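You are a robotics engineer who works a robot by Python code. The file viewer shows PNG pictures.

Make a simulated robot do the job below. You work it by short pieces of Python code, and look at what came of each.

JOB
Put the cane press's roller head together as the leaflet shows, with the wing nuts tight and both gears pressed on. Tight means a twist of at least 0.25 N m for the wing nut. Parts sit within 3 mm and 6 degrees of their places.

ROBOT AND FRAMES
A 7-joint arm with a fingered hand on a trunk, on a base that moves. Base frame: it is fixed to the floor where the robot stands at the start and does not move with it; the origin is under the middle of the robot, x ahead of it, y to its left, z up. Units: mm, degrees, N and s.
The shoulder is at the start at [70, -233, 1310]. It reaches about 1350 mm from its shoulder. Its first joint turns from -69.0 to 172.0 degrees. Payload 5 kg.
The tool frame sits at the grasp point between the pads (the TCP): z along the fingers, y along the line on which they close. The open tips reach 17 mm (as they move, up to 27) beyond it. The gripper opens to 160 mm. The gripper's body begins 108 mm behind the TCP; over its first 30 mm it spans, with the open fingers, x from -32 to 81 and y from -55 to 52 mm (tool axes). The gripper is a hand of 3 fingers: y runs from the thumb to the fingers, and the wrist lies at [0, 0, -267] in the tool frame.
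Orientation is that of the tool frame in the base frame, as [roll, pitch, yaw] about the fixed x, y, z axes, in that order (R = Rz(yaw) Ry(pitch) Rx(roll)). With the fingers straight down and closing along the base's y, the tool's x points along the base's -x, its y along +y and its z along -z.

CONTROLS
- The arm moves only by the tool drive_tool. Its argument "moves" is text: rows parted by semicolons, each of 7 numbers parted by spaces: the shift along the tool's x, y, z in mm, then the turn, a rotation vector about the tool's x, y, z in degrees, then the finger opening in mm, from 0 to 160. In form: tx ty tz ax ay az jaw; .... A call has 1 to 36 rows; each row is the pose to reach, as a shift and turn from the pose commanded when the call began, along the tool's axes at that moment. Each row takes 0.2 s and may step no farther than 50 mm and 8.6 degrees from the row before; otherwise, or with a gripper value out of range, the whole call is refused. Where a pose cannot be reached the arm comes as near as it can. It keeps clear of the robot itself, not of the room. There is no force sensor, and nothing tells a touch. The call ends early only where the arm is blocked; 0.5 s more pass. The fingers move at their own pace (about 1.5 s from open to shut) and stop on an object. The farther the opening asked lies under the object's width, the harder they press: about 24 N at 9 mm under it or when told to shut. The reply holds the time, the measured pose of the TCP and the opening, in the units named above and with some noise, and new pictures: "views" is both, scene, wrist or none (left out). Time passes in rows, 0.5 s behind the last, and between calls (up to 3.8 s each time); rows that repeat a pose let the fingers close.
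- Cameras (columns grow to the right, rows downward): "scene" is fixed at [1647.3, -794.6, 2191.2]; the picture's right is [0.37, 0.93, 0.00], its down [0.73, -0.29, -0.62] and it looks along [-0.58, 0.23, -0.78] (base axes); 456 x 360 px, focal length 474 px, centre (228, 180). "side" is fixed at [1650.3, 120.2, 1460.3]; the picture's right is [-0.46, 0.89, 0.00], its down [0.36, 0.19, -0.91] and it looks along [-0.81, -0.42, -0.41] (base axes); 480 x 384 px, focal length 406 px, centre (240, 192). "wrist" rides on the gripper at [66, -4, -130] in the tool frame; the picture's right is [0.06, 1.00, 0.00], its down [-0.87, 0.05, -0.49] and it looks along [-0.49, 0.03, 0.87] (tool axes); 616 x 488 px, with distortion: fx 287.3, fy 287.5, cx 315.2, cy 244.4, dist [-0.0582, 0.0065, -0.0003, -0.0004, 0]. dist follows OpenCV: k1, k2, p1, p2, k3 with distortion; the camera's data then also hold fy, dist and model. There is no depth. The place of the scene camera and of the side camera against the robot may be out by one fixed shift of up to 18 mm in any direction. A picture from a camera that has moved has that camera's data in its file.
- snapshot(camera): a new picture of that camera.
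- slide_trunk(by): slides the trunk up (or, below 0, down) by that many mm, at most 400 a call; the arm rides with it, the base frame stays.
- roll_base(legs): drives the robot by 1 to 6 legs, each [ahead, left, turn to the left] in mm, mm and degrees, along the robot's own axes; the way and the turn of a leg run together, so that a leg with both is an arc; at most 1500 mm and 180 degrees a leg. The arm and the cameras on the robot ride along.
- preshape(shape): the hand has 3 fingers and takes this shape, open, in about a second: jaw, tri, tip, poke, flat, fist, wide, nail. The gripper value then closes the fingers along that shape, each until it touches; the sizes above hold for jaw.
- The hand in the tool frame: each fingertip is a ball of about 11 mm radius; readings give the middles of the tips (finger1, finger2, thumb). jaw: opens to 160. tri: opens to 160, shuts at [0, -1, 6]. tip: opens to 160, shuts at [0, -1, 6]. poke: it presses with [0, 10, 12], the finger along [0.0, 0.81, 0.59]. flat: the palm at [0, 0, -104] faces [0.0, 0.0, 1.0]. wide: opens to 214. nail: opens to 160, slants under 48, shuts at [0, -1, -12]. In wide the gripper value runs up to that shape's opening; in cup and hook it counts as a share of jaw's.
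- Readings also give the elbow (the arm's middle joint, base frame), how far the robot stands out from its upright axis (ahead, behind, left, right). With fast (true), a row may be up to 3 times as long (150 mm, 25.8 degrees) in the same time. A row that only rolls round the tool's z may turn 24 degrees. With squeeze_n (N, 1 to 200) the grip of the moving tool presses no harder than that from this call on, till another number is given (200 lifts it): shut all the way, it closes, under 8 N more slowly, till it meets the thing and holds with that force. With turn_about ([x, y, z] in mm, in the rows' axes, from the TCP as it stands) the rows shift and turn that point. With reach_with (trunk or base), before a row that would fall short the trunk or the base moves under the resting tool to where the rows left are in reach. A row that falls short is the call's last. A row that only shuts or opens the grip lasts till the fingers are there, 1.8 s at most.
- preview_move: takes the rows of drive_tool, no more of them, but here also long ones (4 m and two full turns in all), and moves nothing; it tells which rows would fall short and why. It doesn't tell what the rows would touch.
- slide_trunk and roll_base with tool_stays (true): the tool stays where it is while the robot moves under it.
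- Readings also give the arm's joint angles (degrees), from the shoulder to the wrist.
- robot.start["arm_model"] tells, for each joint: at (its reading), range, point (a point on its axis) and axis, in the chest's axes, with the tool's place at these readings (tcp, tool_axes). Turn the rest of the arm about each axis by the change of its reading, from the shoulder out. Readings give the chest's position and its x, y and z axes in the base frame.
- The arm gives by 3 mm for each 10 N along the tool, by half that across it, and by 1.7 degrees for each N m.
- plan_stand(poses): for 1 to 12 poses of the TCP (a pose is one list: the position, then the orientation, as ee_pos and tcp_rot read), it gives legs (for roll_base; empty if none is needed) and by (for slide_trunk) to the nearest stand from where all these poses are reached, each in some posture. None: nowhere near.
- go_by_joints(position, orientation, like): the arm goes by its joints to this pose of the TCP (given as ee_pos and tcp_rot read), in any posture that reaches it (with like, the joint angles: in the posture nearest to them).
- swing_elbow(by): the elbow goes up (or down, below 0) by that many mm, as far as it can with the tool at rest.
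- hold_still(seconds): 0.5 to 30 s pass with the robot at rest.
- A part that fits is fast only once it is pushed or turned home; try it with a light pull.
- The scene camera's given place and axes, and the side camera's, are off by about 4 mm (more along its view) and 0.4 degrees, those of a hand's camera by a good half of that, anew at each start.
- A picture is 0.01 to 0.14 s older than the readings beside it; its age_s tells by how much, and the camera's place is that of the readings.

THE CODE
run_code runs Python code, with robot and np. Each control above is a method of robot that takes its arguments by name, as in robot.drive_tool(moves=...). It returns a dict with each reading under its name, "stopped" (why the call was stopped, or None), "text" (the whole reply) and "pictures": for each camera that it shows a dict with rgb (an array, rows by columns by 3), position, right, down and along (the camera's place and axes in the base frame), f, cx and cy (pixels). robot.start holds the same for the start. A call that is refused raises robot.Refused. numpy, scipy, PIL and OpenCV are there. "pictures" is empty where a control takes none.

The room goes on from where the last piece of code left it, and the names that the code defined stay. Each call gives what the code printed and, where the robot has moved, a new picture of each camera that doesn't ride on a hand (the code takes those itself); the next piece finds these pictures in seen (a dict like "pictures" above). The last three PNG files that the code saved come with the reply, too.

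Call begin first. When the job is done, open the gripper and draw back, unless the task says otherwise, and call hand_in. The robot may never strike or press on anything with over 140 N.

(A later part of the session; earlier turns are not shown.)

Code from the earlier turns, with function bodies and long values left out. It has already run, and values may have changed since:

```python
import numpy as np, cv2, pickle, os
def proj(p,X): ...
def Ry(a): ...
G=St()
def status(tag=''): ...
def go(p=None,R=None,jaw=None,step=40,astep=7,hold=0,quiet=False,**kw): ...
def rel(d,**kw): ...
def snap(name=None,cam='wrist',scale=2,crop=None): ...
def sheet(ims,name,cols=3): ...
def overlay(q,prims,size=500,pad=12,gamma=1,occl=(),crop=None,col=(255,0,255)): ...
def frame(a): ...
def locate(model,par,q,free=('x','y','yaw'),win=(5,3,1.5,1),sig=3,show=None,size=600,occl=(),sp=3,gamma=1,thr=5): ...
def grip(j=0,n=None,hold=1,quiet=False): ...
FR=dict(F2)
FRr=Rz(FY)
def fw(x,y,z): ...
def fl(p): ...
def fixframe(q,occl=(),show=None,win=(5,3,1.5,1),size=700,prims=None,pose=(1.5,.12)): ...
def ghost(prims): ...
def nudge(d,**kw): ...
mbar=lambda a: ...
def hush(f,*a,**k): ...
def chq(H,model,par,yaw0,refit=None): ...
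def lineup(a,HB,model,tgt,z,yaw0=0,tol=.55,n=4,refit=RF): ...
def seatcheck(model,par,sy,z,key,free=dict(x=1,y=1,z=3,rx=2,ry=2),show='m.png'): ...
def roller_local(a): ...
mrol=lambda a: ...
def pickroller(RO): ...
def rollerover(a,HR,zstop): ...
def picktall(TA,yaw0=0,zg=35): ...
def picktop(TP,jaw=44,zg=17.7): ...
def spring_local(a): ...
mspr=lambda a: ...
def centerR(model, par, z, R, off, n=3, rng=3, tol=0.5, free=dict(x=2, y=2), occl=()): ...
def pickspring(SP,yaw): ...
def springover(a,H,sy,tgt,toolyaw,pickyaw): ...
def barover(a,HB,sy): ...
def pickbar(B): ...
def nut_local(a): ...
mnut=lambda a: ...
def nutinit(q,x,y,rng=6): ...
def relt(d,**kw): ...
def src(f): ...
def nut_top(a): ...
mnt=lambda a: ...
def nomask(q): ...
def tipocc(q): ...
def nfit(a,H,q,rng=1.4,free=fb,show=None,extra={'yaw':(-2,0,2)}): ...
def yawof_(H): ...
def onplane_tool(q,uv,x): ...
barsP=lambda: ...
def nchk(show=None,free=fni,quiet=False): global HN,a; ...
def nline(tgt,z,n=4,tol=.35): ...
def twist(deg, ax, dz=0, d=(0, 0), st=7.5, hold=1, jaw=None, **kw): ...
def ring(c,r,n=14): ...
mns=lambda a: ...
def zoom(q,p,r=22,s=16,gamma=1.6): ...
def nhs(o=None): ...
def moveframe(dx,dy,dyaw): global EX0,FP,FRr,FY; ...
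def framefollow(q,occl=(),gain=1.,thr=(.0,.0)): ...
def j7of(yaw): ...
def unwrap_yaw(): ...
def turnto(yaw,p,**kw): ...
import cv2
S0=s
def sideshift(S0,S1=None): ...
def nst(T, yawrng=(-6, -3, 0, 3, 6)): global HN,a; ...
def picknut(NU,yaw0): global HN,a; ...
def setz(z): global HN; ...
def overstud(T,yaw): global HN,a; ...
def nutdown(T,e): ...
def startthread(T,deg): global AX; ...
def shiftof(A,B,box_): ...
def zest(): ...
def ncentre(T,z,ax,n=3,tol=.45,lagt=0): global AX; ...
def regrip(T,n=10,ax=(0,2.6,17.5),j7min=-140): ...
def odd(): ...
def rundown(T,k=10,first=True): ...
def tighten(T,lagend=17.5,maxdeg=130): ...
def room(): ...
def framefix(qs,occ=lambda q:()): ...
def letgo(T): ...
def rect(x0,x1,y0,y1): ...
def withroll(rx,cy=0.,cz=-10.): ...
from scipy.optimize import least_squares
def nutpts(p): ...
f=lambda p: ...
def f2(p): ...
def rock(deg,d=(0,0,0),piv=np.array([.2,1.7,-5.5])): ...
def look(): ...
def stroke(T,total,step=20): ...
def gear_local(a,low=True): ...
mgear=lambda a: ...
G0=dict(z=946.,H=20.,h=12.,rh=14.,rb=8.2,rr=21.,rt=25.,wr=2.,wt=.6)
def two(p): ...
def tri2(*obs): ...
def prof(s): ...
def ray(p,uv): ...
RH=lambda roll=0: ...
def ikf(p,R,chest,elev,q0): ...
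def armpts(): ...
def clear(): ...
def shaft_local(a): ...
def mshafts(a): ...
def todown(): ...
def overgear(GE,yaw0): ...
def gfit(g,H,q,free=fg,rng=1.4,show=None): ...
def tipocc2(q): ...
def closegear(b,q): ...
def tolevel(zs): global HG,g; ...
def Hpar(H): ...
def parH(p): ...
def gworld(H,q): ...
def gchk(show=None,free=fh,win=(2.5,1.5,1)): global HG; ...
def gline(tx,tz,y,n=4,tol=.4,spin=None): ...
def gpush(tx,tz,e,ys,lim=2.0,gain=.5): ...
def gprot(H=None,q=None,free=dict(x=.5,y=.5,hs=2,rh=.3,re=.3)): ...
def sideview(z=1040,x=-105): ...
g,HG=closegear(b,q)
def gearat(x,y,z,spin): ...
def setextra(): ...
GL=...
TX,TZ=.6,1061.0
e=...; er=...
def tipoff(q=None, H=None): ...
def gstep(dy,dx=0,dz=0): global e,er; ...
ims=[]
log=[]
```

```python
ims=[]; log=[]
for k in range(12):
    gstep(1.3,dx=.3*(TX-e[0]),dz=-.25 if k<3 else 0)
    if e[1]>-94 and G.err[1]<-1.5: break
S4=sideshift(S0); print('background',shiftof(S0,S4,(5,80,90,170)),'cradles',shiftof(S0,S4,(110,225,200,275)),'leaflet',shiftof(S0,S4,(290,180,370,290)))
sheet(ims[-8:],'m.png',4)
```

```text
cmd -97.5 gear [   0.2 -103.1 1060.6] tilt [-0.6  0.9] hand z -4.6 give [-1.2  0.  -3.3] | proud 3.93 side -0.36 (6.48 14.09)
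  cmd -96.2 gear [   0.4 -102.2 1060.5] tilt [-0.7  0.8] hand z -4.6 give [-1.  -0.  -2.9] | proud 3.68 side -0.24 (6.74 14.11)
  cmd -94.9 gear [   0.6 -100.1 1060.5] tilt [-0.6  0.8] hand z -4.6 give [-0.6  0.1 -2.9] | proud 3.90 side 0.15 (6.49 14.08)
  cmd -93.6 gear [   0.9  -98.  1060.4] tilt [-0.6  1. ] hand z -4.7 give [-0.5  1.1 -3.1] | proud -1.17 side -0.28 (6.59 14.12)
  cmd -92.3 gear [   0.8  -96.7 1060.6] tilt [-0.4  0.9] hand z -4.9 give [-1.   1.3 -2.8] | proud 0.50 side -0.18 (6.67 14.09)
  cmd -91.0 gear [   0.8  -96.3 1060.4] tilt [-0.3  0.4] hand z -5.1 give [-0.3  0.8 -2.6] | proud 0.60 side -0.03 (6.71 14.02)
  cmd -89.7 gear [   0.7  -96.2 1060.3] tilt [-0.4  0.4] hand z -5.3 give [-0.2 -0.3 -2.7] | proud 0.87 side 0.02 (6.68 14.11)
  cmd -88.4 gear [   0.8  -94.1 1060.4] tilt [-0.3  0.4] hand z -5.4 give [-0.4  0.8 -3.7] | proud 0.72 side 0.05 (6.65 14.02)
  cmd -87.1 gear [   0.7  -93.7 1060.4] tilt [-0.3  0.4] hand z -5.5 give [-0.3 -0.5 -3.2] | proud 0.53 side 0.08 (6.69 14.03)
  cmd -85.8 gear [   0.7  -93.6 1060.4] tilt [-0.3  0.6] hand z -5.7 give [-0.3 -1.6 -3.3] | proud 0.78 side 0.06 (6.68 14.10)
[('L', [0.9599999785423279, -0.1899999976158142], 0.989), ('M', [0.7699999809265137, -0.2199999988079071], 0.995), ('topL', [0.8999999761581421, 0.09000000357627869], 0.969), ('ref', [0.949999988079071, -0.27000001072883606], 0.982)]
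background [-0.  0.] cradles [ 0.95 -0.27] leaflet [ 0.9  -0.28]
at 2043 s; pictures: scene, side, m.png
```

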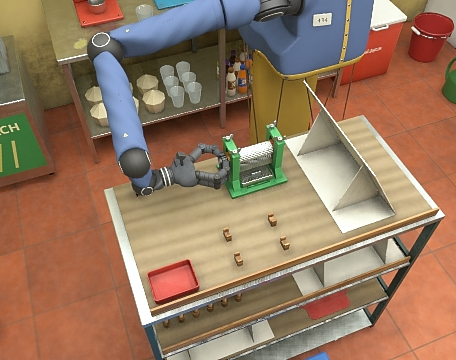

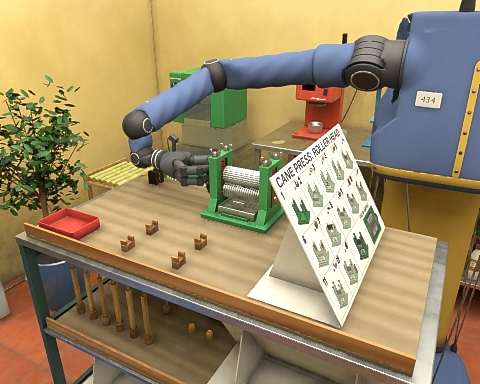

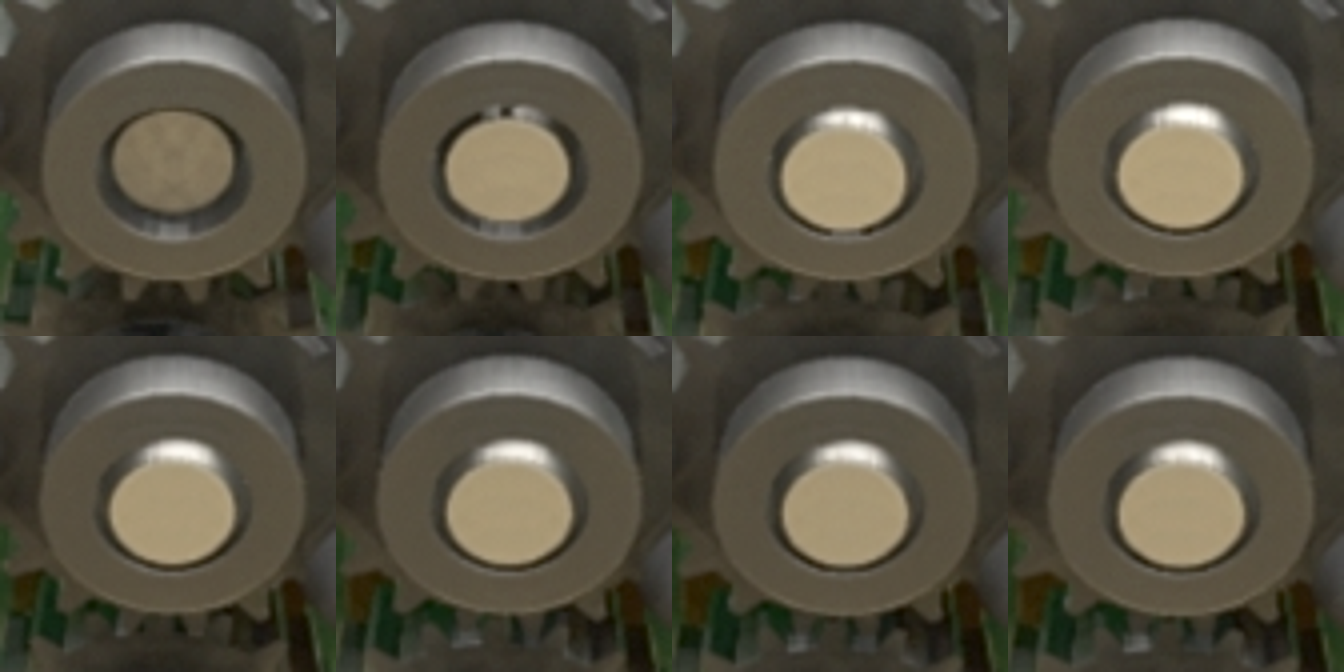

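```python
def pulltest(maxgive=4.2,n=14):
    global ims,log
    ims=[]; log=[]
    if G.err[1]<-1.2: gstep(G.err[1]+.3)
    for k in range(n):
        gstep(-.9)
        if e[1]<-99.2 or G.err[1]>maxgive: break
    sheet(ims[-12:],'m.png',4)
pulltest()
```

```text
cmd -87.2 gear [   0.3  -93.9 1060.6] tilt [-0.2  0.5] hand z -5.7 give [-0.5 -0.5 -3.1] | proud 0.68 side -0.02 (6.64 14.04)
  cmd -88.1 gear [  -0.2  -93.9 1060.6] tilt [-0.1 -0. ] hand z -5.5 give [-1.6  0.4 -2.6] | proud 0.69 side -0.03 (6.65 14.02)
  cmd -89.0 gear [  -0.3  -93.9 1060.5] tilt [-0.1 -0.1] hand z -5.3 give [-1.6  1.3 -2.7] | proud 0.72 side -0.01 (6.68 14.05)
  cmd -89.9 gear [  -0.3  -93.9 1060.6] tilt [-0.1 -0. ] hand z -5.0 give [-1.9  1.9 -2.6] | proud 0.68 side -0.02 (6.68 14.06)
  cmd -90.8 gear [  -0.4  -94.5 1060.6] tilt [-0.1 -0.2] hand z -4.8 give [-1.4  2.1 -3.1] | proud 0.61 side -0.01 (6.66 14.01)
  cmd -91.7 gear [  -0.4  -95.2 1060.5] tilt [-0.1 -0.2] hand z -4.7 give [-1.5  2.6 -3.1] | proud 0.67 side -0.03 (6.67 14.07)
  cmd -92.6 gear [  -0.2  -96.5 1060.4] tilt [-0.2 -0.3] hand z -4.7 give [-1.   1.4 -2.5] | proud 0.63 side 0.00 (6.65 14.04)
  cmd -93.5 gear [   0.1  -96.6 1060.5] tilt [-0.2 -0. ] hand z -4.6 give [-0.6  2.2 -2.4] | proud 0.58 side -0.03 (6.66 14.04)
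  cmd -94.4 gear [   0.   -97.  1060.5] tilt [-0.2 -0.1] hand z -4.5 give [-0.6  2.3 -2.5] | proud 0.61 side 0.01 (6.65 14.04)
  cmd -95.3 gear [  -0.4  -97.2 1060.6] tilt [-0.2 -0.1] hand z -4.4 give [-1.8  3.3 -2.4] | proud 0.61 side 0.00 (6.68 14.02)
  cmd -96.2 gear [  -0.4  -97.1 1060.5] tilt [-0.3 -0.1] hand z -4.3 give [-1.9  4.  -2.6] | proud 0.94 side -0.01 (6.67 14.09)
  cmd -97.1 gear [  -0.7 -101.7 1060.6] tilt [-0.4 -0.1] hand z -4.3 give [-1.4 -0.4 -2.1] | proud 3.77 side 0.22 (6.78 14.14)
at 2052 s; pictures: scene, side, m.png
```

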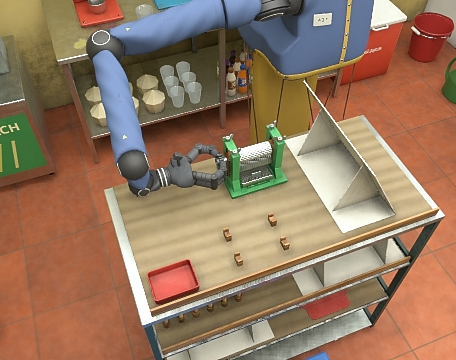

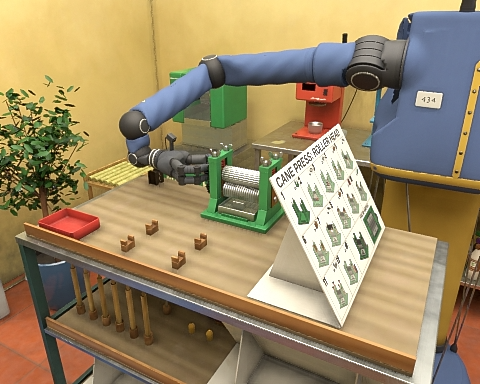

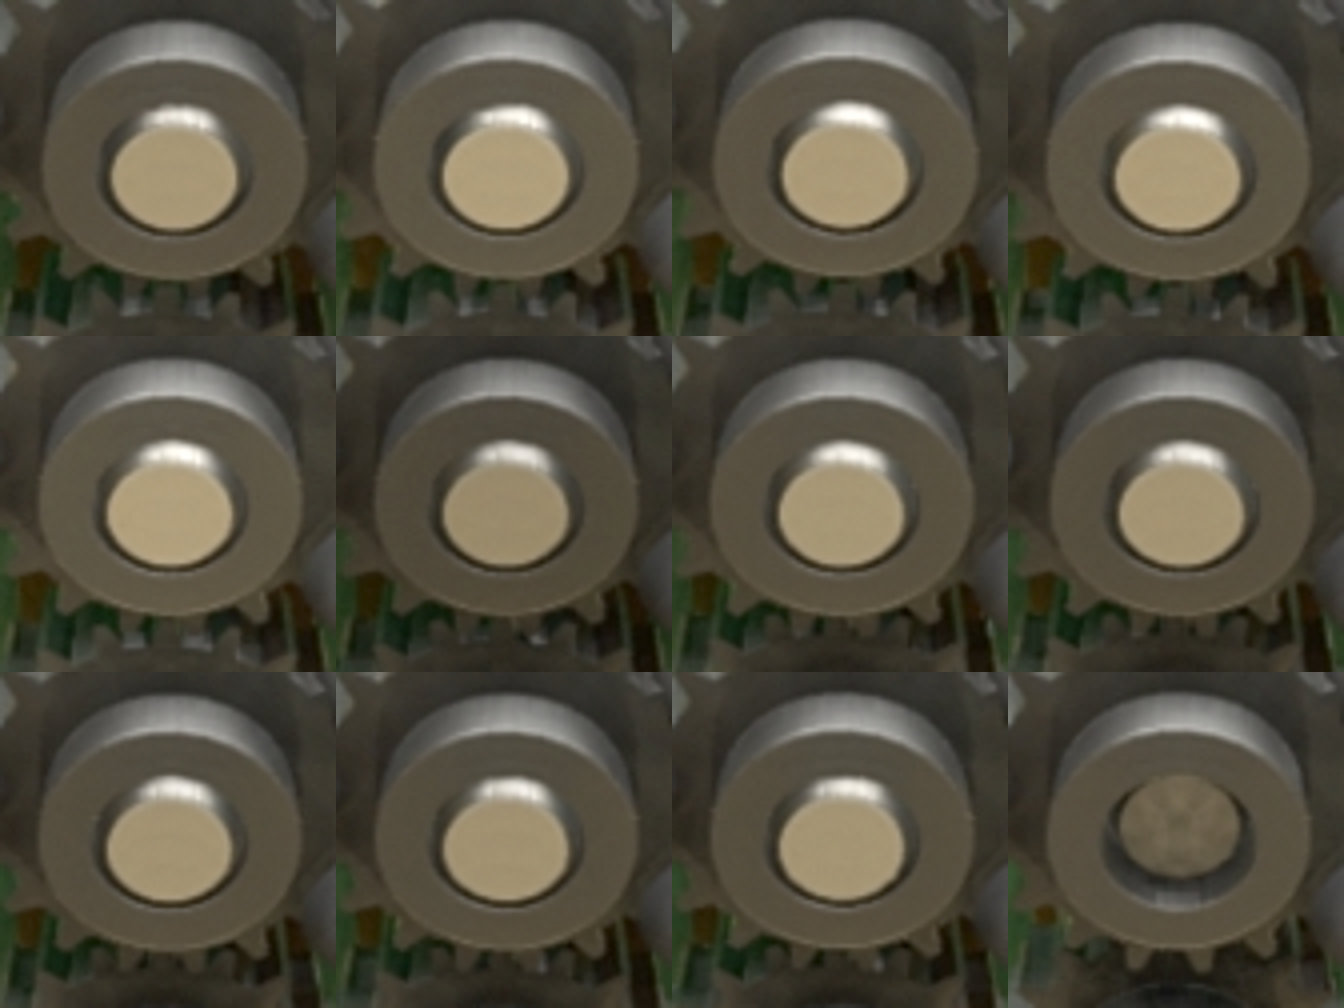

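```python
ims=[]; log=[]
gstep(-1.5); gstep(-1.5); gstep(-1.)
TX=.4
for k in range(18):
    gstep(1.3,dx=.3*(TX-e[0]) if e[1]<-97.5 else 0,dz=.3*(1060.45-e[2]) if e[1]<-97.5 else 0)
    if e[1]>-94.2 and G.err[1]<-4.2: break
sheet(ims[-12:],'m.png',4)
```

```text
cmd -98.6 gear [  -0.4 -102.2 1060.7] tilt [-0.2 -0.2] hand z -4.2 give [-1.8  0.8 -1.9] | proud 3.91 side -0.08 (6.58 14.09)
  cmd -100.1 gear [  -0.2 -103.4 1060.6] tilt [-0.4  0.1] hand z -4.2 give [-1.3  1.  -3. ] | proud 3.93 side -0.05 (6.65 14.10)
  cmd -101.1 gear [  -0.3 -105.3 1060.7] tilt [-0.6  0.1] hand z -4.2 give [-1.2  0.7 -2. ] | proud 3.88 side -0.22 (6.62 14.10)
  cmd -99.8 gear [  -0.1 -103.8 1060.6] tilt [-1.1  0.1] hand z -4.2 give [-1.4  1.3 -2.1] | proud 3.55 side 0.07 (6.79 14.09)
  cmd -98.5 gear [  -0.1 -103.3 1060.6] tilt [-1.   0.4] hand z -4.2 give [-1.3  1.1 -1.6] | proud 3.70 side -0.17 (6.69 14.08)
  cmd -97.2 gear [  -0.2 -101.1 1060.6] tilt [-0.7  0.5] hand z -4.2 give [-1.2  0.7 -2. ] | proud 3.59 side 0.05 (6.72 14.12)
  cmd -95.9 gear [  -0.1 -100.2 1060.5] tilt [-0.9  0.5] hand z -4.3 give [-1.8  0.2 -2.2] | proud -2.44 side -0.10 (6.46 14.14)
  cmd -94.6 gear [  -0.   -99.  1060.5] tilt [-1.1  0.5] hand z -4.3 give [-1.1  0.1 -2.3] | proud -1.30 side -0.13 (6.53 14.10)
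  cmd -93.3 gear [   0.3  -97.6 1060.4] tilt [-1.1  0.4] hand z -4.3 give [-1.3  0.7 -3. ] | proud 0.36 side -0.14 (6.63 14.10)
  cmd -92.0 gear [   0.3  -96.7 1060.3] tilt [-0.5  0.2] hand z -4.4 give [-1.5 -0.1 -2.8] | proud 0.54 side 0.10 (6.69 14.03)
  cmd -90.7 gear [   0.4  -96.5 1060.2] tilt [-0.4  0.3] hand z -4.6 give [-1.2 -1.1 -2.8] | proud 0.57 side 0.05 (6.71 14.05)
  cmd -89.4 gear [   0.6  -95.1 1060.3] tilt [-0.4  0.3] hand z -4.6 give [-1.   0.1 -3. ] | proud 0.70 side -0.00 (6.67 14.09)
  cmd -88.1 gear [   0.8  -94.2 1060.4] tilt [-0.3  0.5] hand z -4.8 give [-0.5 -1.5 -2.8] | proud 0.94 side 0.08 (6.66 14.10)
  cmd -86.8 gear [   0.8  -93.7 1060.4] tilt [-0.3  0.5] hand z -5.1 give [-0.3 -0.7 -2.9] | proud 0.71 side 0.02 (6.70 14.12)
  cmd -85.5 gear [   0.7  -93.5 1060.2] tilt [-0.3  0.5] hand z -5.3 give [-0.1 -1.5 -3. ] | proud 0.74 side 0.04 (6.67 14.08)
  cmd -84.2 gear [   0.7  -93.4 1060.3] tilt [-0.3  0.7] hand z -5.5 give [-0.2 -2.8 -2.8] | proud 0.74 side 0.06 (6.68 14.07)
  cmd -82.9 gear [   0.7  -93.6 1060.3] tilt [-0.3  0.4] hand z -6.0 give [-0.9 -4.  -2.6] | proud 0.63 side 0.05 (6.71 14.07)
  cmd -81.6 gear [   0.7  -93.4 1060.3] tilt [-0.3  0.3] hand z -6.3 give [-0.7 -5.  -2.6] | proud 0.90 side 0.01 (6.68 14.11)
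at 2064 s; pictures: scene, side, m.png
```

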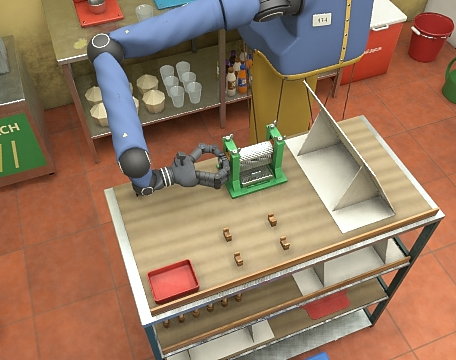

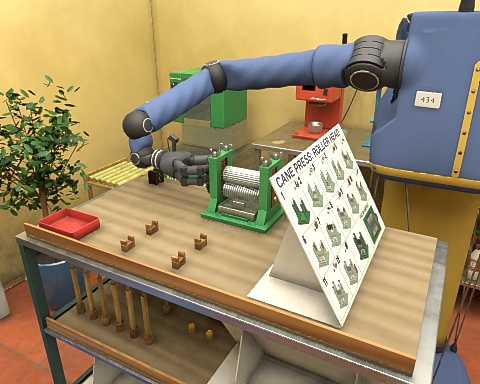

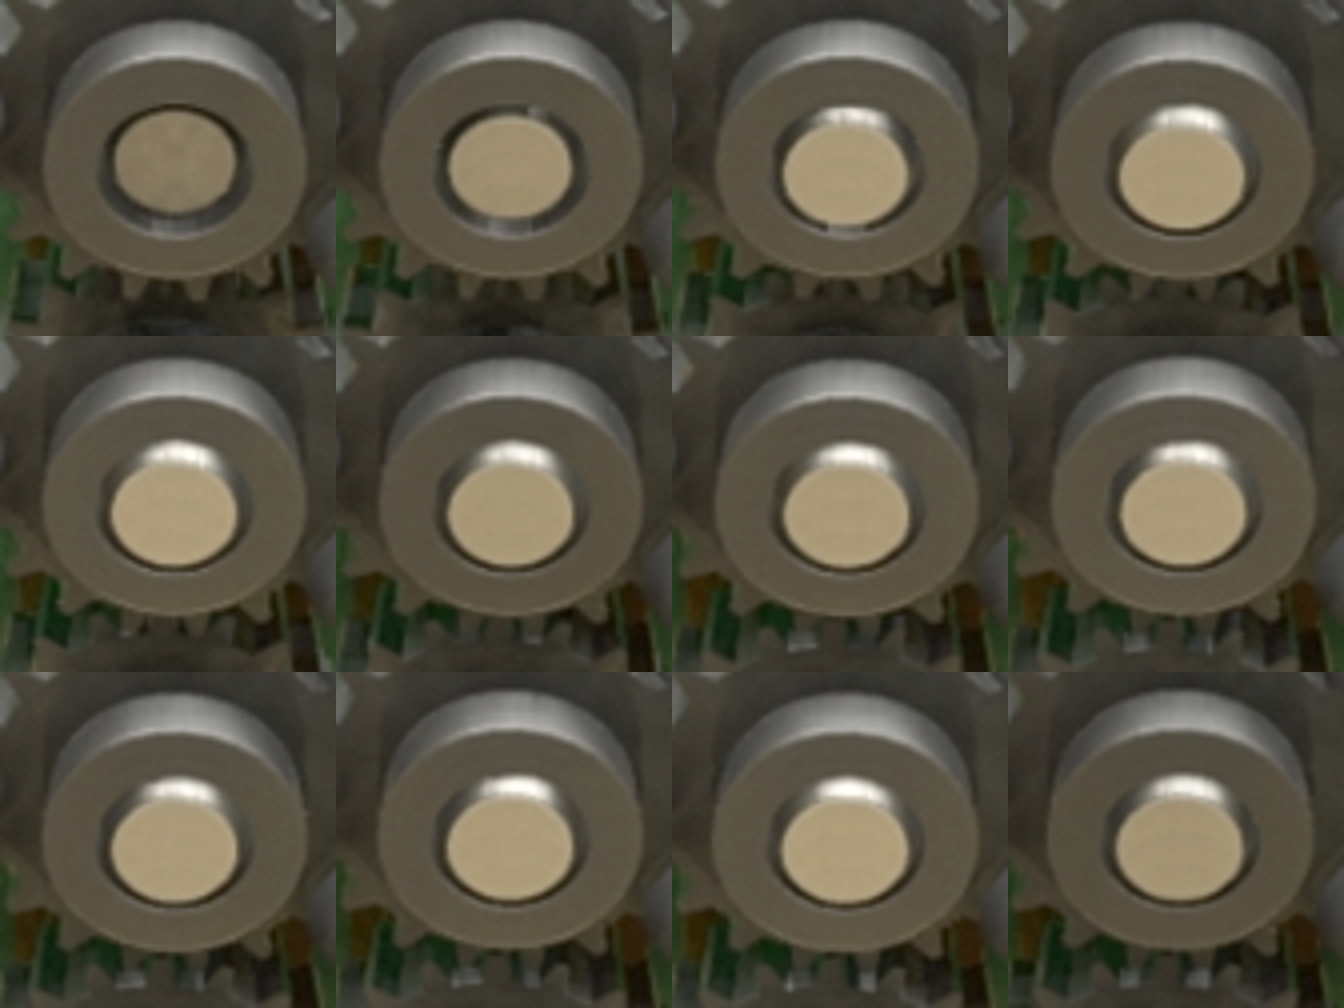

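```python
ims=[]; log=[]
gstep(-3.2); gstep(-2.4)
for k in range(10):
    gstep(-.8)
    if e[1]<-96.2 or G.err[1]>3.0: break
print('centre')
for k in range(10):
    if e[1]>-95.7: break
    gstep(.7)
sheet(ims[-12:],'m.png',4)
```

```text
cmd -84.8 gear [   0.6  -93.9 1060.6] tilt [-0.2  0.2] hand z -6.2 give [-0.9 -2.3 -2.7] | proud 0.78 side 0.03 (6.67 14.05)
  cmd -87.2 gear [   0.4  -93.9 1060.7] tilt [-0.1  0.2] hand z -5.9 give [-1.   0.1 -2.9] | proud 0.73 side -0.01 (6.65 14.00)
  cmd -88.0 gear [   0.5  -94.2 1060.8] tilt [0.  0.3] hand z -5.7 give [-1.4  0.8 -2.5] | proud 0.64 side 0.02 (6.61 13.93)
  cmd -88.8 gear [   0.6  -94.  1060.8] tilt [0.  0.3] hand z -5.5 give [-1.1  1.5 -2.4] | proud 0.60 side 0.02 (6.66 13.97)
  cmd -89.6 gear [   0.7  -94.3 1060.9] tilt [0.1 0.4] hand z -5.4 give [-1.1  1.8 -2. ] | proud 0.66 side 0.08 (6.66 13.94)
  cmd -90.4 gear [   0.6  -94.2 1060.8] tilt [0.1 0.6] hand z -5.2 give [-0.4  2.2 -2. ] | proud 0.81 side 0.02 (6.67 14.03)
  cmd -91.2 gear [   0.7  -95.3 1060.9] tilt [0.1 0.4] hand z -5.1 give [-1.1  1.9 -1.6] | proud 0.73 side 0.02 (6.65 13.99)
  cmd -92.0 gear [   0.8  -96.  1060.7] tilt [0.  0.6] hand z -5.0 give [-0.3  1.6 -1.7] | proud 0.68 side 0.07 (6.68 14.02)
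  cmd -92.8 gear [   0.8  -96.  1060.7] tilt [-0.   0.6] hand z -4.9 give [-0.2  2.3 -1.8] | proud 0.71 side -0.00 (6.70 14.00)
  cmd -93.6 gear [   0.8  -96.6 1060.6] tilt [-0.2  0.7] hand z -4.8 give [-1.2  3.3 -2.8] | proud 0.68 side 0.04 (6.68 14.05)
centre
  cmd -92.9 gear [   0.8  -96.6 1060.5] tilt [-0.2  0.6] hand z -4.8 give [-1.2  2.6 -2.8] | proud 0.80 side 0.03 (6.68 14.09)
  cmd -92.2 gear [   0.9  -96.7 1060.5] tilt [-0.2  0.7] hand z -4.7 give [-1.3  1.8 -2.8] | proud 0.80 side 0.02 (6.66 14.06)
  cmd -91.5 gear [   0.8  -96.6 1060.4] tilt [-0.4  0.6] hand z -4.8 give [-1.3  1.4 -2.9] | proud 0.64 side 0.04 (6.69 14.04)
  cmd -90.8 gear [   0.8  -96.4 1060.3] tilt [-0.3  0.6] hand z -4.9 give [-0.1  0.4 -2.8] | proud 0.64 side 0.04 (6.70 14.05)
  cmd -90.1 gear [   0.7  -96.3 1060.4] tilt [-0.2  0.6] hand z -5.1 give [-0.  -0.2 -2.8] | proud 0.72 side 0.01 (6.69 14.09)
  cmd -89.4 gear [   0.7  -96.3 1060.4] tilt [-0.2  0.5] hand z -5.1 give [-0.1 -1.5 -3.2] | proud 0.62 side 0.04 (6.70 14.03)
  cmd -88.7 gear [   0.8  -95.3 1060.5] tilt [-0.2  0.6] hand z -5.3 give [-0.9 -0.2 -2.8] | proud 0.81 side 0.03 (6.65 14.10)
at 2077 s; pictures: scene, side, m.png
```

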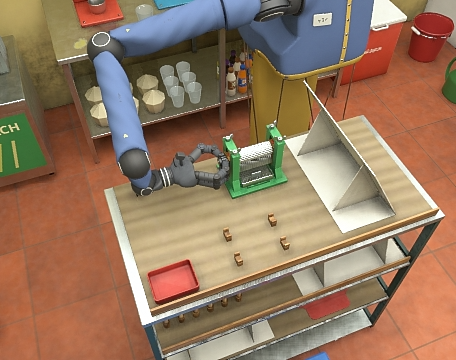

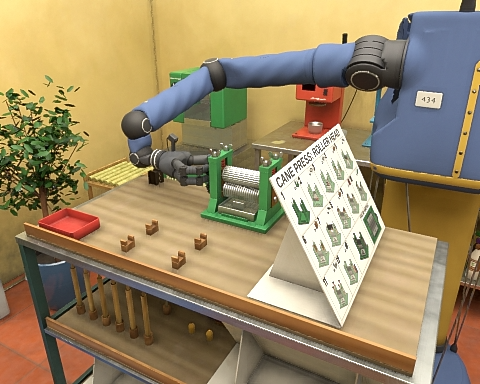

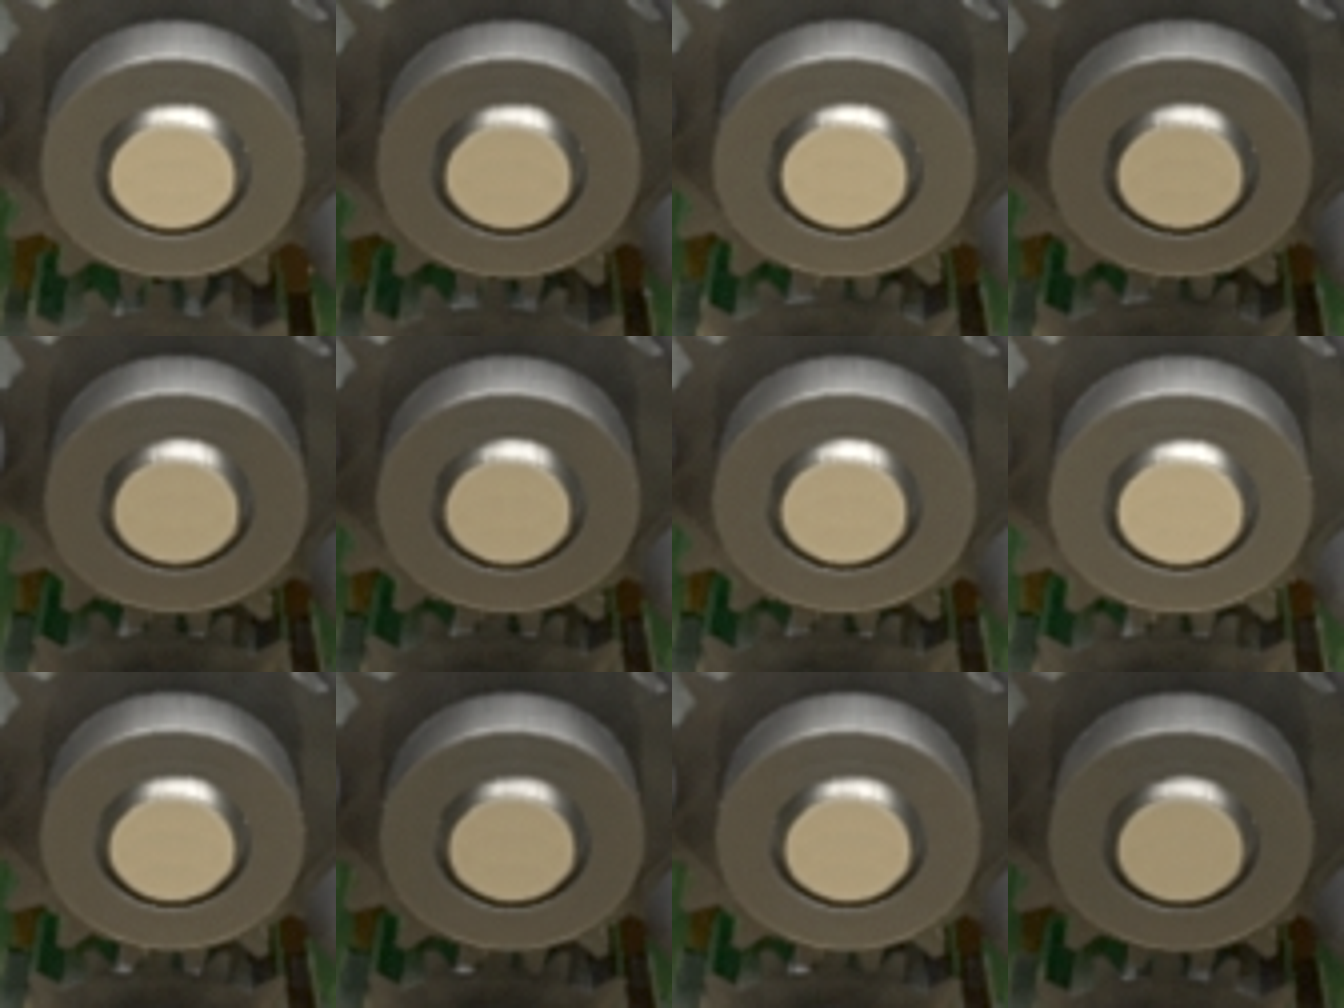

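```python
gstep(-.9); print(G.spin); SPU=G.spin
grip(47.5,12,quiet=True); nudge([0,-38,0],step=6,quiet=True,hold=1); clear()
G.shafts=[]; G.gearsP=ghost(gearat(.6,-93.8,1015.3,-1))+ghost(gearat(.6,-95.3,1060.6,-9)); setextra()
def fitgear(par,q=None):
    q=snap() if q is None else q; o=nomask(hush(fixframe,q,(),None,pose=(2.5,.15))); G.o=o; G.q=q
    return hush(locate,lambda p:gearat(p['x'],p['y'],p['z'],p['s']),par,o,free=dict(x=1,y=1,z=1,s=2),win=(3,2,1.5,1),sp=1.2,occl=tipocc2(o))
GU=fitgear(dict(x=.6,y=-95.3,z=1060.6,s=-9)); print({k:round(v,1) for k,v in GU.items()})
go(fw(-1,-135,1017.5),RH(),step=8,hold=1); clear()
GL=fitgear(GL); print({k:round(v,1) for k,v in GL.items()}); overlay(G.o,gearat(*[GL[k] for k in 'xyzs'])+gearat(*[GU[k] for k in 'xyzs']),800,pad=25,gamma=.7).save('m.png')
```

```text
cmd -89.6 gear [   0.8  -95.3 1060.5] tilt [-0.1  0.6] hand z -5.2 give [-1.1  0.7 -2.8] | proud 0.76 side 0.01 (6.68 14.06)
-8.640878290781316
   forearm 69 deg, wrist [ 715. -728. 1068.], gap to block: wrist/link 44, forearm 126, elbow [373.3, -667.4, 1346.4]
{'x': np.float64(0.9), 'y': np.float64(-95.2), 'z': np.float64(1060.7), 's': np.float64(-9.0)}
 t 2084.1 p [ 721.2 -473.3 1015.1] rpy [-121.5  -89.8   30.8] op 48.4 | err [-2.18  0.13 -2.4 ] rot [-0.1   0.17  0.2 ] | j [-33  94   1  87 -64  94  83] 
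   forearm 82 deg, wrist [ 716. -736. 1022.], gap to block: wrist/link 14, forearm 81, elbow [369.8, -670.2, 1336.3]
{'x': np.float64(0.2), 'y': np.float64(-93.9), 'z': np.float64(1015.0), 's': np.float64(-0.7)}
at 2084 s; pictures: scene, side, m.png
```

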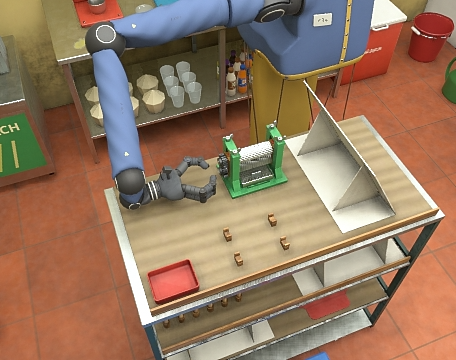

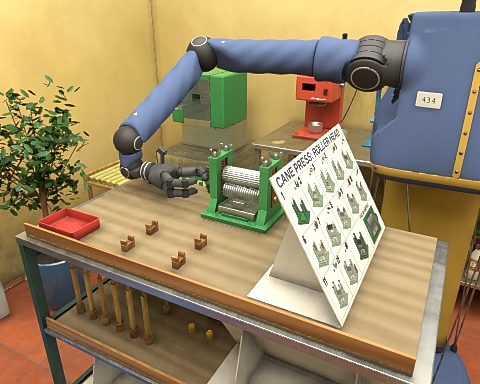

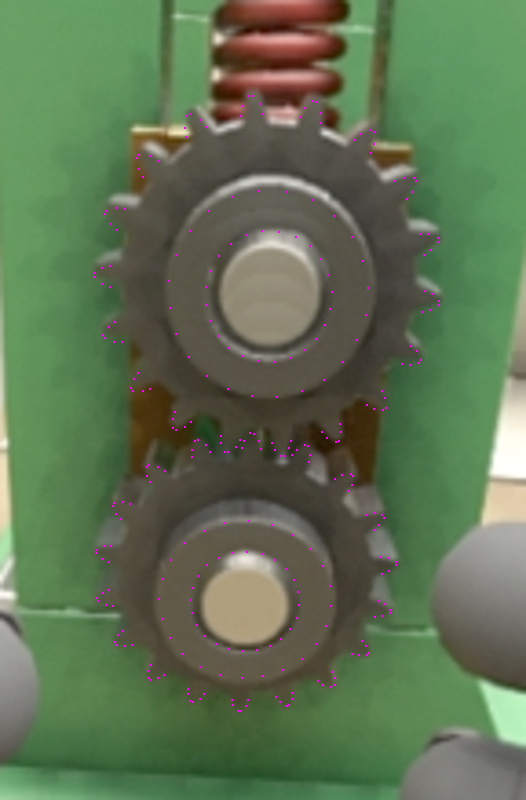

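```python
status()
print(GL,GU)
```

```text
 t 2084.1 p [ 721.2 -473.3 1015.1] rpy [-121.5  -89.8   30.8] op 48.4 | err [-2.18  0.13 -2.4 ] rot [-0.1   0.17  0.2 ] | j [-33  94   1  87 -64  94  83] 
{'x': np.float64(0.2220414088696772), 'y': np.float64(-93.88301668299336), 'z': np.float64(1014.9888703651534), 's': np.float64(-0.6984424490862153)} {'x': np.float64(0.9271779885259647), 'y': np.float64(-95.18170399868133), 'z': np.float64(1060.6851796697001), 's': np.float64(-8.963935842063496)}
at 2084 s; pictures: none, as the robot has not moved
```

```python
GL=fitgear(GL); print({k:round(float(v),2) for k,v in GL.items()})
o=G.o
print('TCP in frame (camera fit)',fl(o['P']).round(1),'cmd',fl(G.cp).round(1))
pos=o['R'].T@(fw(GL['x'],GL['y'],GL['z'])-o['P']); print('gear in hand',pos.round(1))
clear()
im=overlay(o,frame(FR)+G.extra,900,gamma=.75); im.save('m.png')
```

```text
{'x': 0.2, 'y': -93.93, 'z': 1015.03, 's': -0.66}
TCP in frame (camera fit) [  -2.3 -134.9 1017.3] cmd [  -1.  -135.  1017.5]
gear in hand [-2.2  2.6 41. ]
   forearm 82 deg, wrist [ 716. -736. 1022.], gap to block: wrist/link 14, forearm 81, elbow [369.8, -670.2, 1336.3]
at 2084 s; pictures: m.png
```

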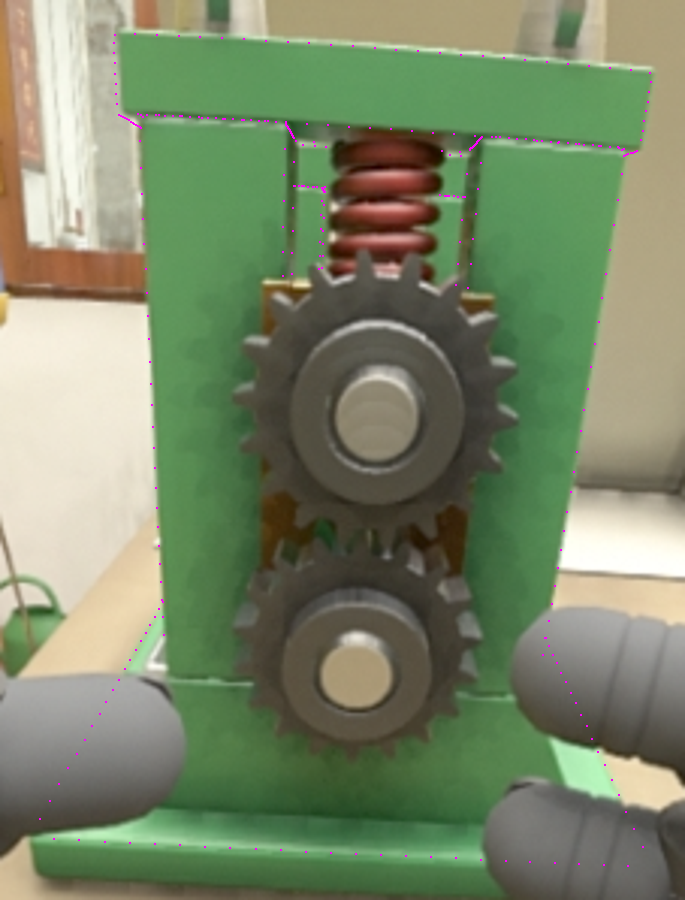

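```python
def inhand(GLp):
    o=G.o; return o['R'].T@(fw(GLp['x'],GLp['y'],GLp['z'])-o['P'])
pos=inhand(GL); d=G.o['R']@(pos-np.array([0,1.9,20.]))
print(FRr.T@d)
rel(d,step=5,hold=2,quiet=True); clear()
GL2=fitgear(GL); print({k:round(float(v),2) for k,v in GL2.items()}, inhand(GL2).round(1)); status()
im=overlay(G.o,frame(FR)+G.extra,700,gamma=.75); im.save('m.png')
```

```text
[ 0.67 21.   -2.21]
   forearm 86 deg, wrist [ 718. -715. 1020.], gap to block: wrist/link 13, forearm 80, elbow [351.3, -670.8, 1307.4]
{'x': 0.25, 'y': -94.02, 'z': 1014.97, 's': -0.76} [-0.8  2.  20.6]
 t 2085.6 p [ 723.7 -452.7 1013.2] rpy [176.7 -89.9  92.7] op 48.4 | err [-0.68 -0.26 -2.09] rot [-0.1 -0.   0.3] | j [-31  90   4  89 -67  90  85]
at 2086 s; pictures: scene, side, m.png
```

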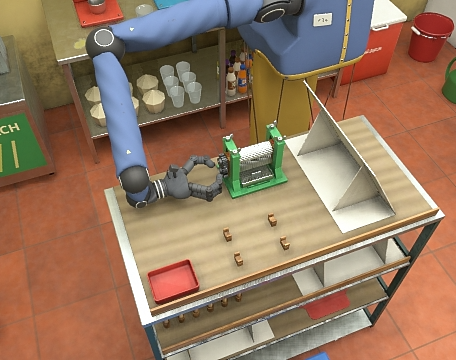

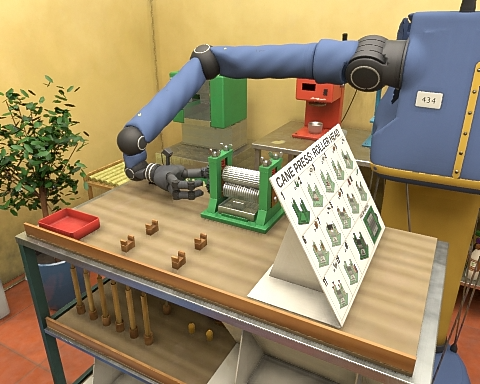

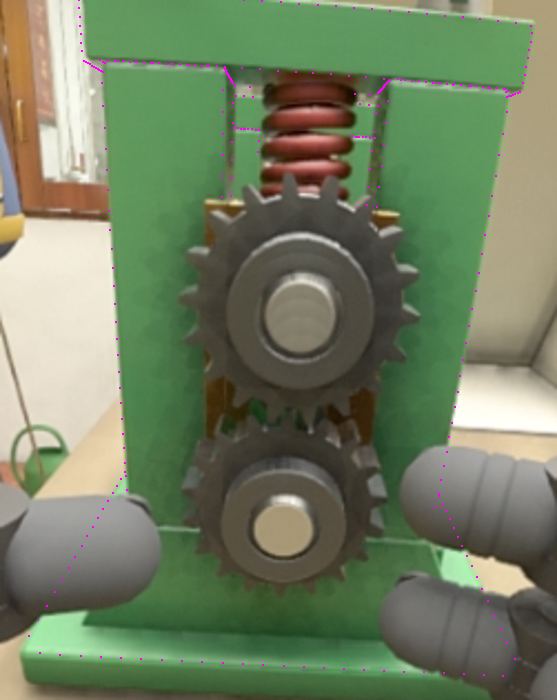

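```python
GL=GL2
pos=inhand(GL); d=G.o['R']@(pos-np.array([0,1.9,4.]))
rel(d,step=4,hold=2,quiet=True); clear()
GL2=fitgear(GL); print({k:round(float(v),2) for k,v in GL2.items()}, inhand(GL2).round(1)); status()
im1=overlay(G.o,frame(FR)+G.extra,600,gamma=.75)
pos=inhand(GL); d=G.o['R']@(pos-np.array([0,1.9,-3.8])); print(FRr.T@d)
rel(d,step=2,hold=2,quiet=True); clear()
GL2=fitgear(GL); print({k:round(float(v),2) for k,v in GL2.items()}, inhand(GL2).round(1)); status()
im2=overlay(G.o,frame(FR)+G.extra,600,gamma=.75); sheet([im1,im2],'m.png',2); print(G.L['fingertips'])
```

```text
forearm 86 deg, wrist [ 719. -698. 1019.], gap to block: wrist/link 13, forearm 78, elbow [336.3, -667.0, 1284.8]
{'x': 0.16, 'y': -94.72, 'z': 1015.27, 's': -0.64} [0.2 1.4 3.8]
 t 2087.1 p [ 724.6 -435.8 1013.4] rpy [145.2 -90.  124.1] op 48.4 | err [-0.03 -0.   -1.08] rot [ 0.  -0.   0.2] | j [-30  87   7  91 -70  86  87] 
[-0.46  8.29 -0.13]
   forearm 84 deg, wrist [ 717. -690. 1018.], gap to block: wrist/link 11, forearm 74, elbow [324.3, -668.9, 1265.6]
{'x': 0.16, 'y': -94.99, 'z': 1015.41, 's': -0.63} [ 1.4  2.4 -4.9]
 t 2088.6 p [ 723.7 -428.3 1013. ] rpy [153.1 -89.8 116.1] op 48.4 | err [-0.6  -0.8  -1.35] rot [-0.18 -0.09  0.1 ] | j [-29  85   8  92 -71  84  88] 
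[[15.2, 33.8, -11.2], [-15.9, 34.2, -12.3], [-0.4, -35.8, -14.4]]
at 2089 s; pictures: scene, side, m.png
```

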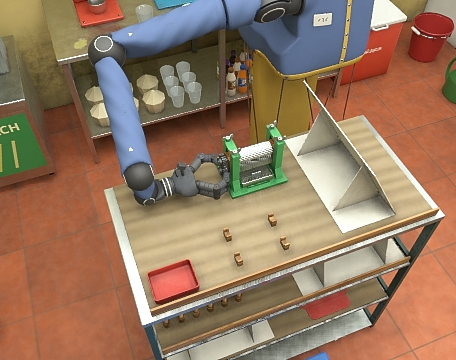

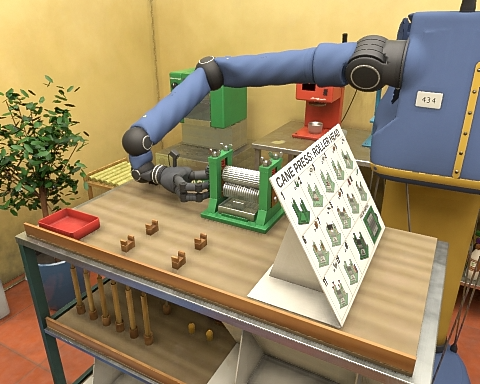

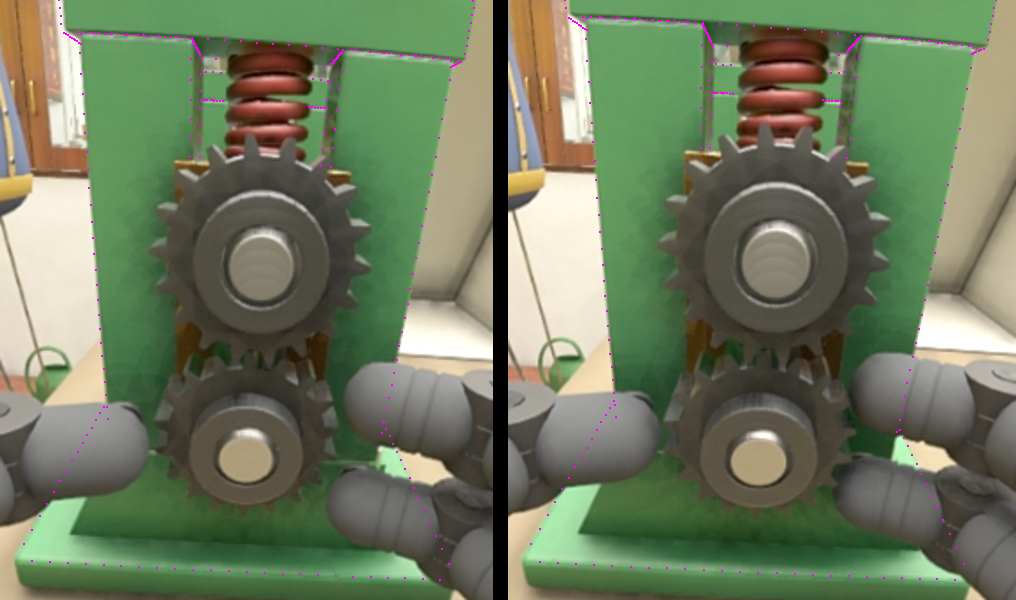

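```python
o=G.o; g=GL2
HG=(o['R'].T@(fw(g['x'],g['y'],g['z'])-o['P']), o['R'].T@FRr@Ry(g['s'])@np.column_stack([[0,0,1.],[-1,0,0],[0,-1,0]]))
G.extra_all=list(G.extra)
print(len(G.extra), type(G.gearsP))
rel(o['R']@(HG[0]-np.array([0,1.9,-3.8]))*.6,step=1.5,hold=2,quiet=True)
GL3=fitgear(g); print({k:round(float(v),2) for k,v in GL3.items()}, inhand(GL3).round(1))
GU3=hush(locate,lambda p:gearat(p['x'],p['y'],p['z'],p['s']),GU,G.o,free=dict(x=1,y=1,z=1,s=2),win=(3,2,1.5,1),sp=1.2,occl=tipocc2(G.o)); print('upper',{k:round(float(v),2) for k,v in GU3.items()})
o=G.o; g=GL3
HG=(o['R'].T@(fw(g['x'],g['y'],g['z'])-o['P']), o['R'].T@FRr@Ry(g['s'])@np.column_stack([[0,0,1.],[-1,0,0],[0,-1,0]]))
print('tipoff',np.round(tipoff(),2))
grip(0,20,hold=3)
e,er=gchk(show='m.png'); print(np.round(tipoff(),2))
```

```text
122 <class 'list'>
{'x': 0.28, 'y': -94.98, 'z': 1015.41, 's': -0.69} [-0.2  2.  -4.5]
upper {'x': 1.01, 'y': -95.72, 'z': 1061.43, 's': -8.73}
tipoff [ 0.81 -0.01  6.68 14.05]
grip t 2090.9 p [ 722.6 -427.6 1012.8] rpy [145.2 -89.8 124.1] op 35.3 | err [-2.02  0.57 -2.41] rot [-0.17 -0.11  0.2 ] | j [-29  85   8  92 -71  84  88] 
   tips [[15.0, 28.1, -12.7], [-15.5, 28.4, -12.3], [0.4, -28.8, -14.1]]
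  gear [   0.2  -94.8 1015.3] tilt [0.1 0.1] spin -0.8 | hand [-0.2  2.2 -4.6] -0.2 -0.2 op 35.3 | give [-1.8  1.  -2. ] tips z [-12.7, -12.3, -14.1]
[ 0.92 -0.04  6.65 14.12]
at 2091 s; pictures: scene, side, m.png
```

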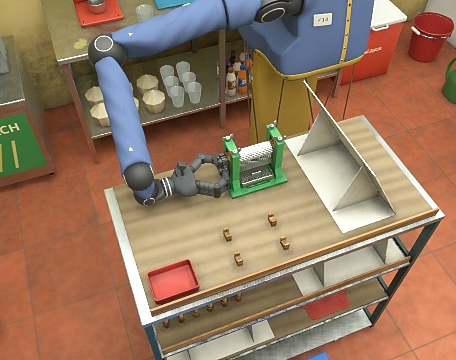

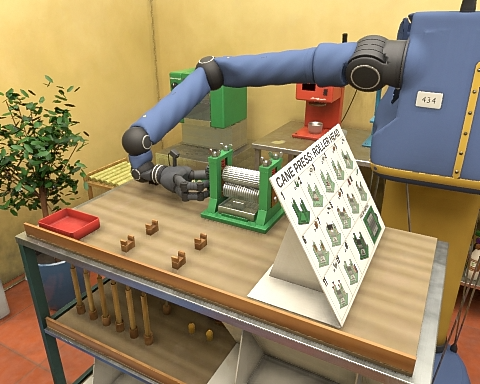

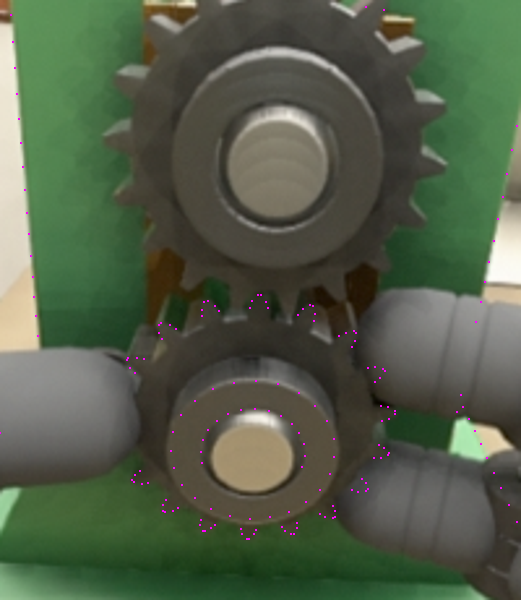

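```python
ims=[];log=[]
for i in range(5):
    gstep(-.7)
    if e[1]<-95.5 or G.err[1]>2.6: break
sheet(ims,'m.png',len(ims))
```

```text
cmd -90.4 gear [   0.1  -95.1 1015.5] tilt [0.1 0.1] hand z -4.6 give [-1.7  1.5 -2. ] | proud 1.16 side 0.03 (6.64 14.13)
  cmd -91.1 gear [  -0.1  -95.5 1015.6] tilt [0.4 0.2] hand z -4.5 give [-1.7  1.9 -1.9] | proud 0.96 side -0.02 (6.66 14.08)
  cmd -91.8 gear [  -0.1  -95.5 1015.6] tilt [0.5 0.2] hand z -4.4 give [-1.7  2.5 -1.9] | proud 0.74 side -0.06 (6.67 13.96)
at 2093 s; pictures: scene, side, m.png
```

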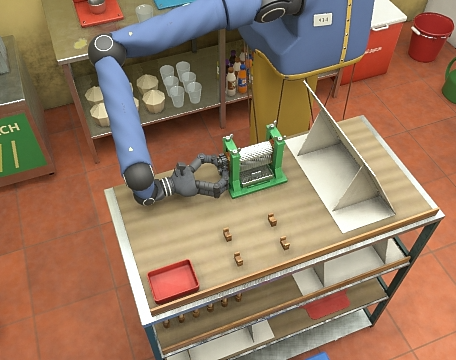

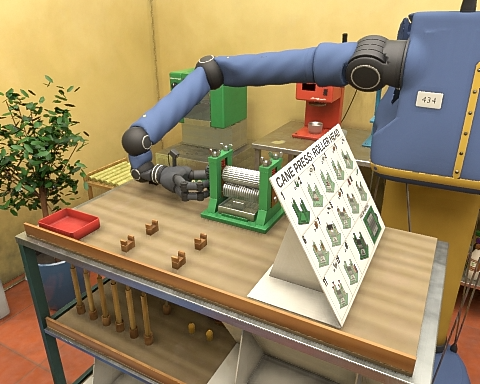

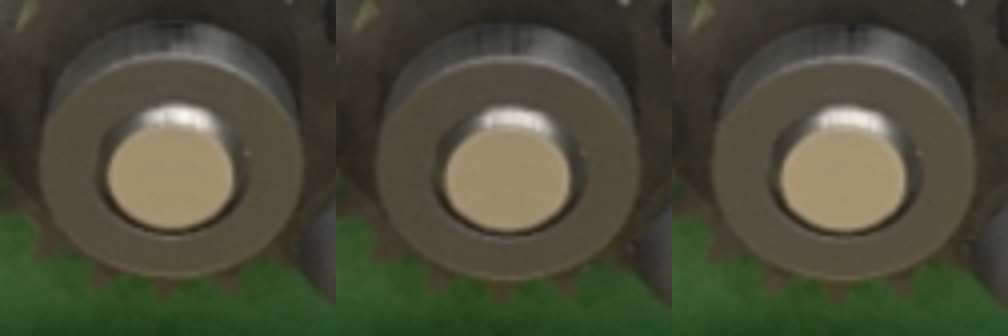

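```python
ims=[]
gstep(1.0); gstep(.8)
grip(47.5,12,hold=2)
GL4=fitgear(dict(x=0.1,y=-95.4,z=1015.4,s=-.7)); print('lower',{k:round(float(v),2) for k,v in GL4.items()})
GU4=hush(locate,lambda p:gearat(p['x'],p['y'],p['z'],p['s']),GU3,G.o,free=dict(x=1,y=1,z=1,s=2),win=(3,2,1.5,1),sp=1.2,occl=tipocc2(G.o)); print('upper',{k:round(float(v),2) for k,v in GU4.items()})
im1=overlay(G.o,frame(FR),600,gamma=.75)
nudge([0,-20,0],step=4,hold=1,quiet=True); clear()
nudge([0,-22,3],step=6,hold=2,quiet=True); clear()
GL5=fitgear(GL4); print('lower',{k:round(float(v),2) for k,v in GL5.items()})
GU5=hush(locate,lambda p:gearat(p['x'],p['y'],p['z'],p['s']),GU4,G.o,free=dict(x=1,y=1,z=1,s=2),win=(3,2,1.5,1),sp=1.2,occl=tipocc2(G.o)); print('upper',{k:round(float(v),2) for k,v in GU5.items()})
im2=overlay(G.o,frame(FR),600,gamma=.75); sheet([im1,im2],'m.png',2)
```

```text
cmd -90.8 gear [  -0.1  -95.5 1015.5] tilt [0.4 0.1] hand z -4.5 give [-1.5  1.6 -1.9] | proud 0.95 side -0.03 (6.65 14.03)
  cmd -90.0 gear [  -0.1  -95.6 1015.6] tilt [0.4 0.2] hand z -4.6 give [-1.4  0.8 -1.9] | proud 0.88 side -0.02 (6.67 14.04)
grip t 2095.8 p [ 723.  -429.3 1013.1] rpy [149.6 -89.9 119.6] op 48.6 | err [-1.61 -0.83 -2.11] rot [-0.09 -0.05  0.1 ] | j [-29  85   8  92 -71  85  88] 
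   tips [[15.4, 34.0, -10.2], [-15.1, 34.2, -12.3], [0.0, -36.2, -12.8]]
lower {'x': 0.02, 'y': -95.47, 'z': 1015.36, 's': -0.65}
upper {'x': 0.87, 'y': -95.92, 'z': 1061.45, 's': -8.77}
   forearm 86 deg, wrist [ 718. -710. 1018.], gap to block: wrist/link 12, forearm 77, elbow [347.5, -669.3, 1302.3]
   forearm 83 deg, wrist [ 719. -732. 1022.], gap to block: wrist/link 15, forearm 81, elbow [365.9, -669.4, 1336.2]
lower {'x': 0.06, 'y': -94.91, 'z': 1015.22, 's': -0.71}
upper {'x': 0.82, 'y': -95.27, 'z': 1061.23, 's': -8.77}
at 2099 s; pictures: scene, side, m.png
```

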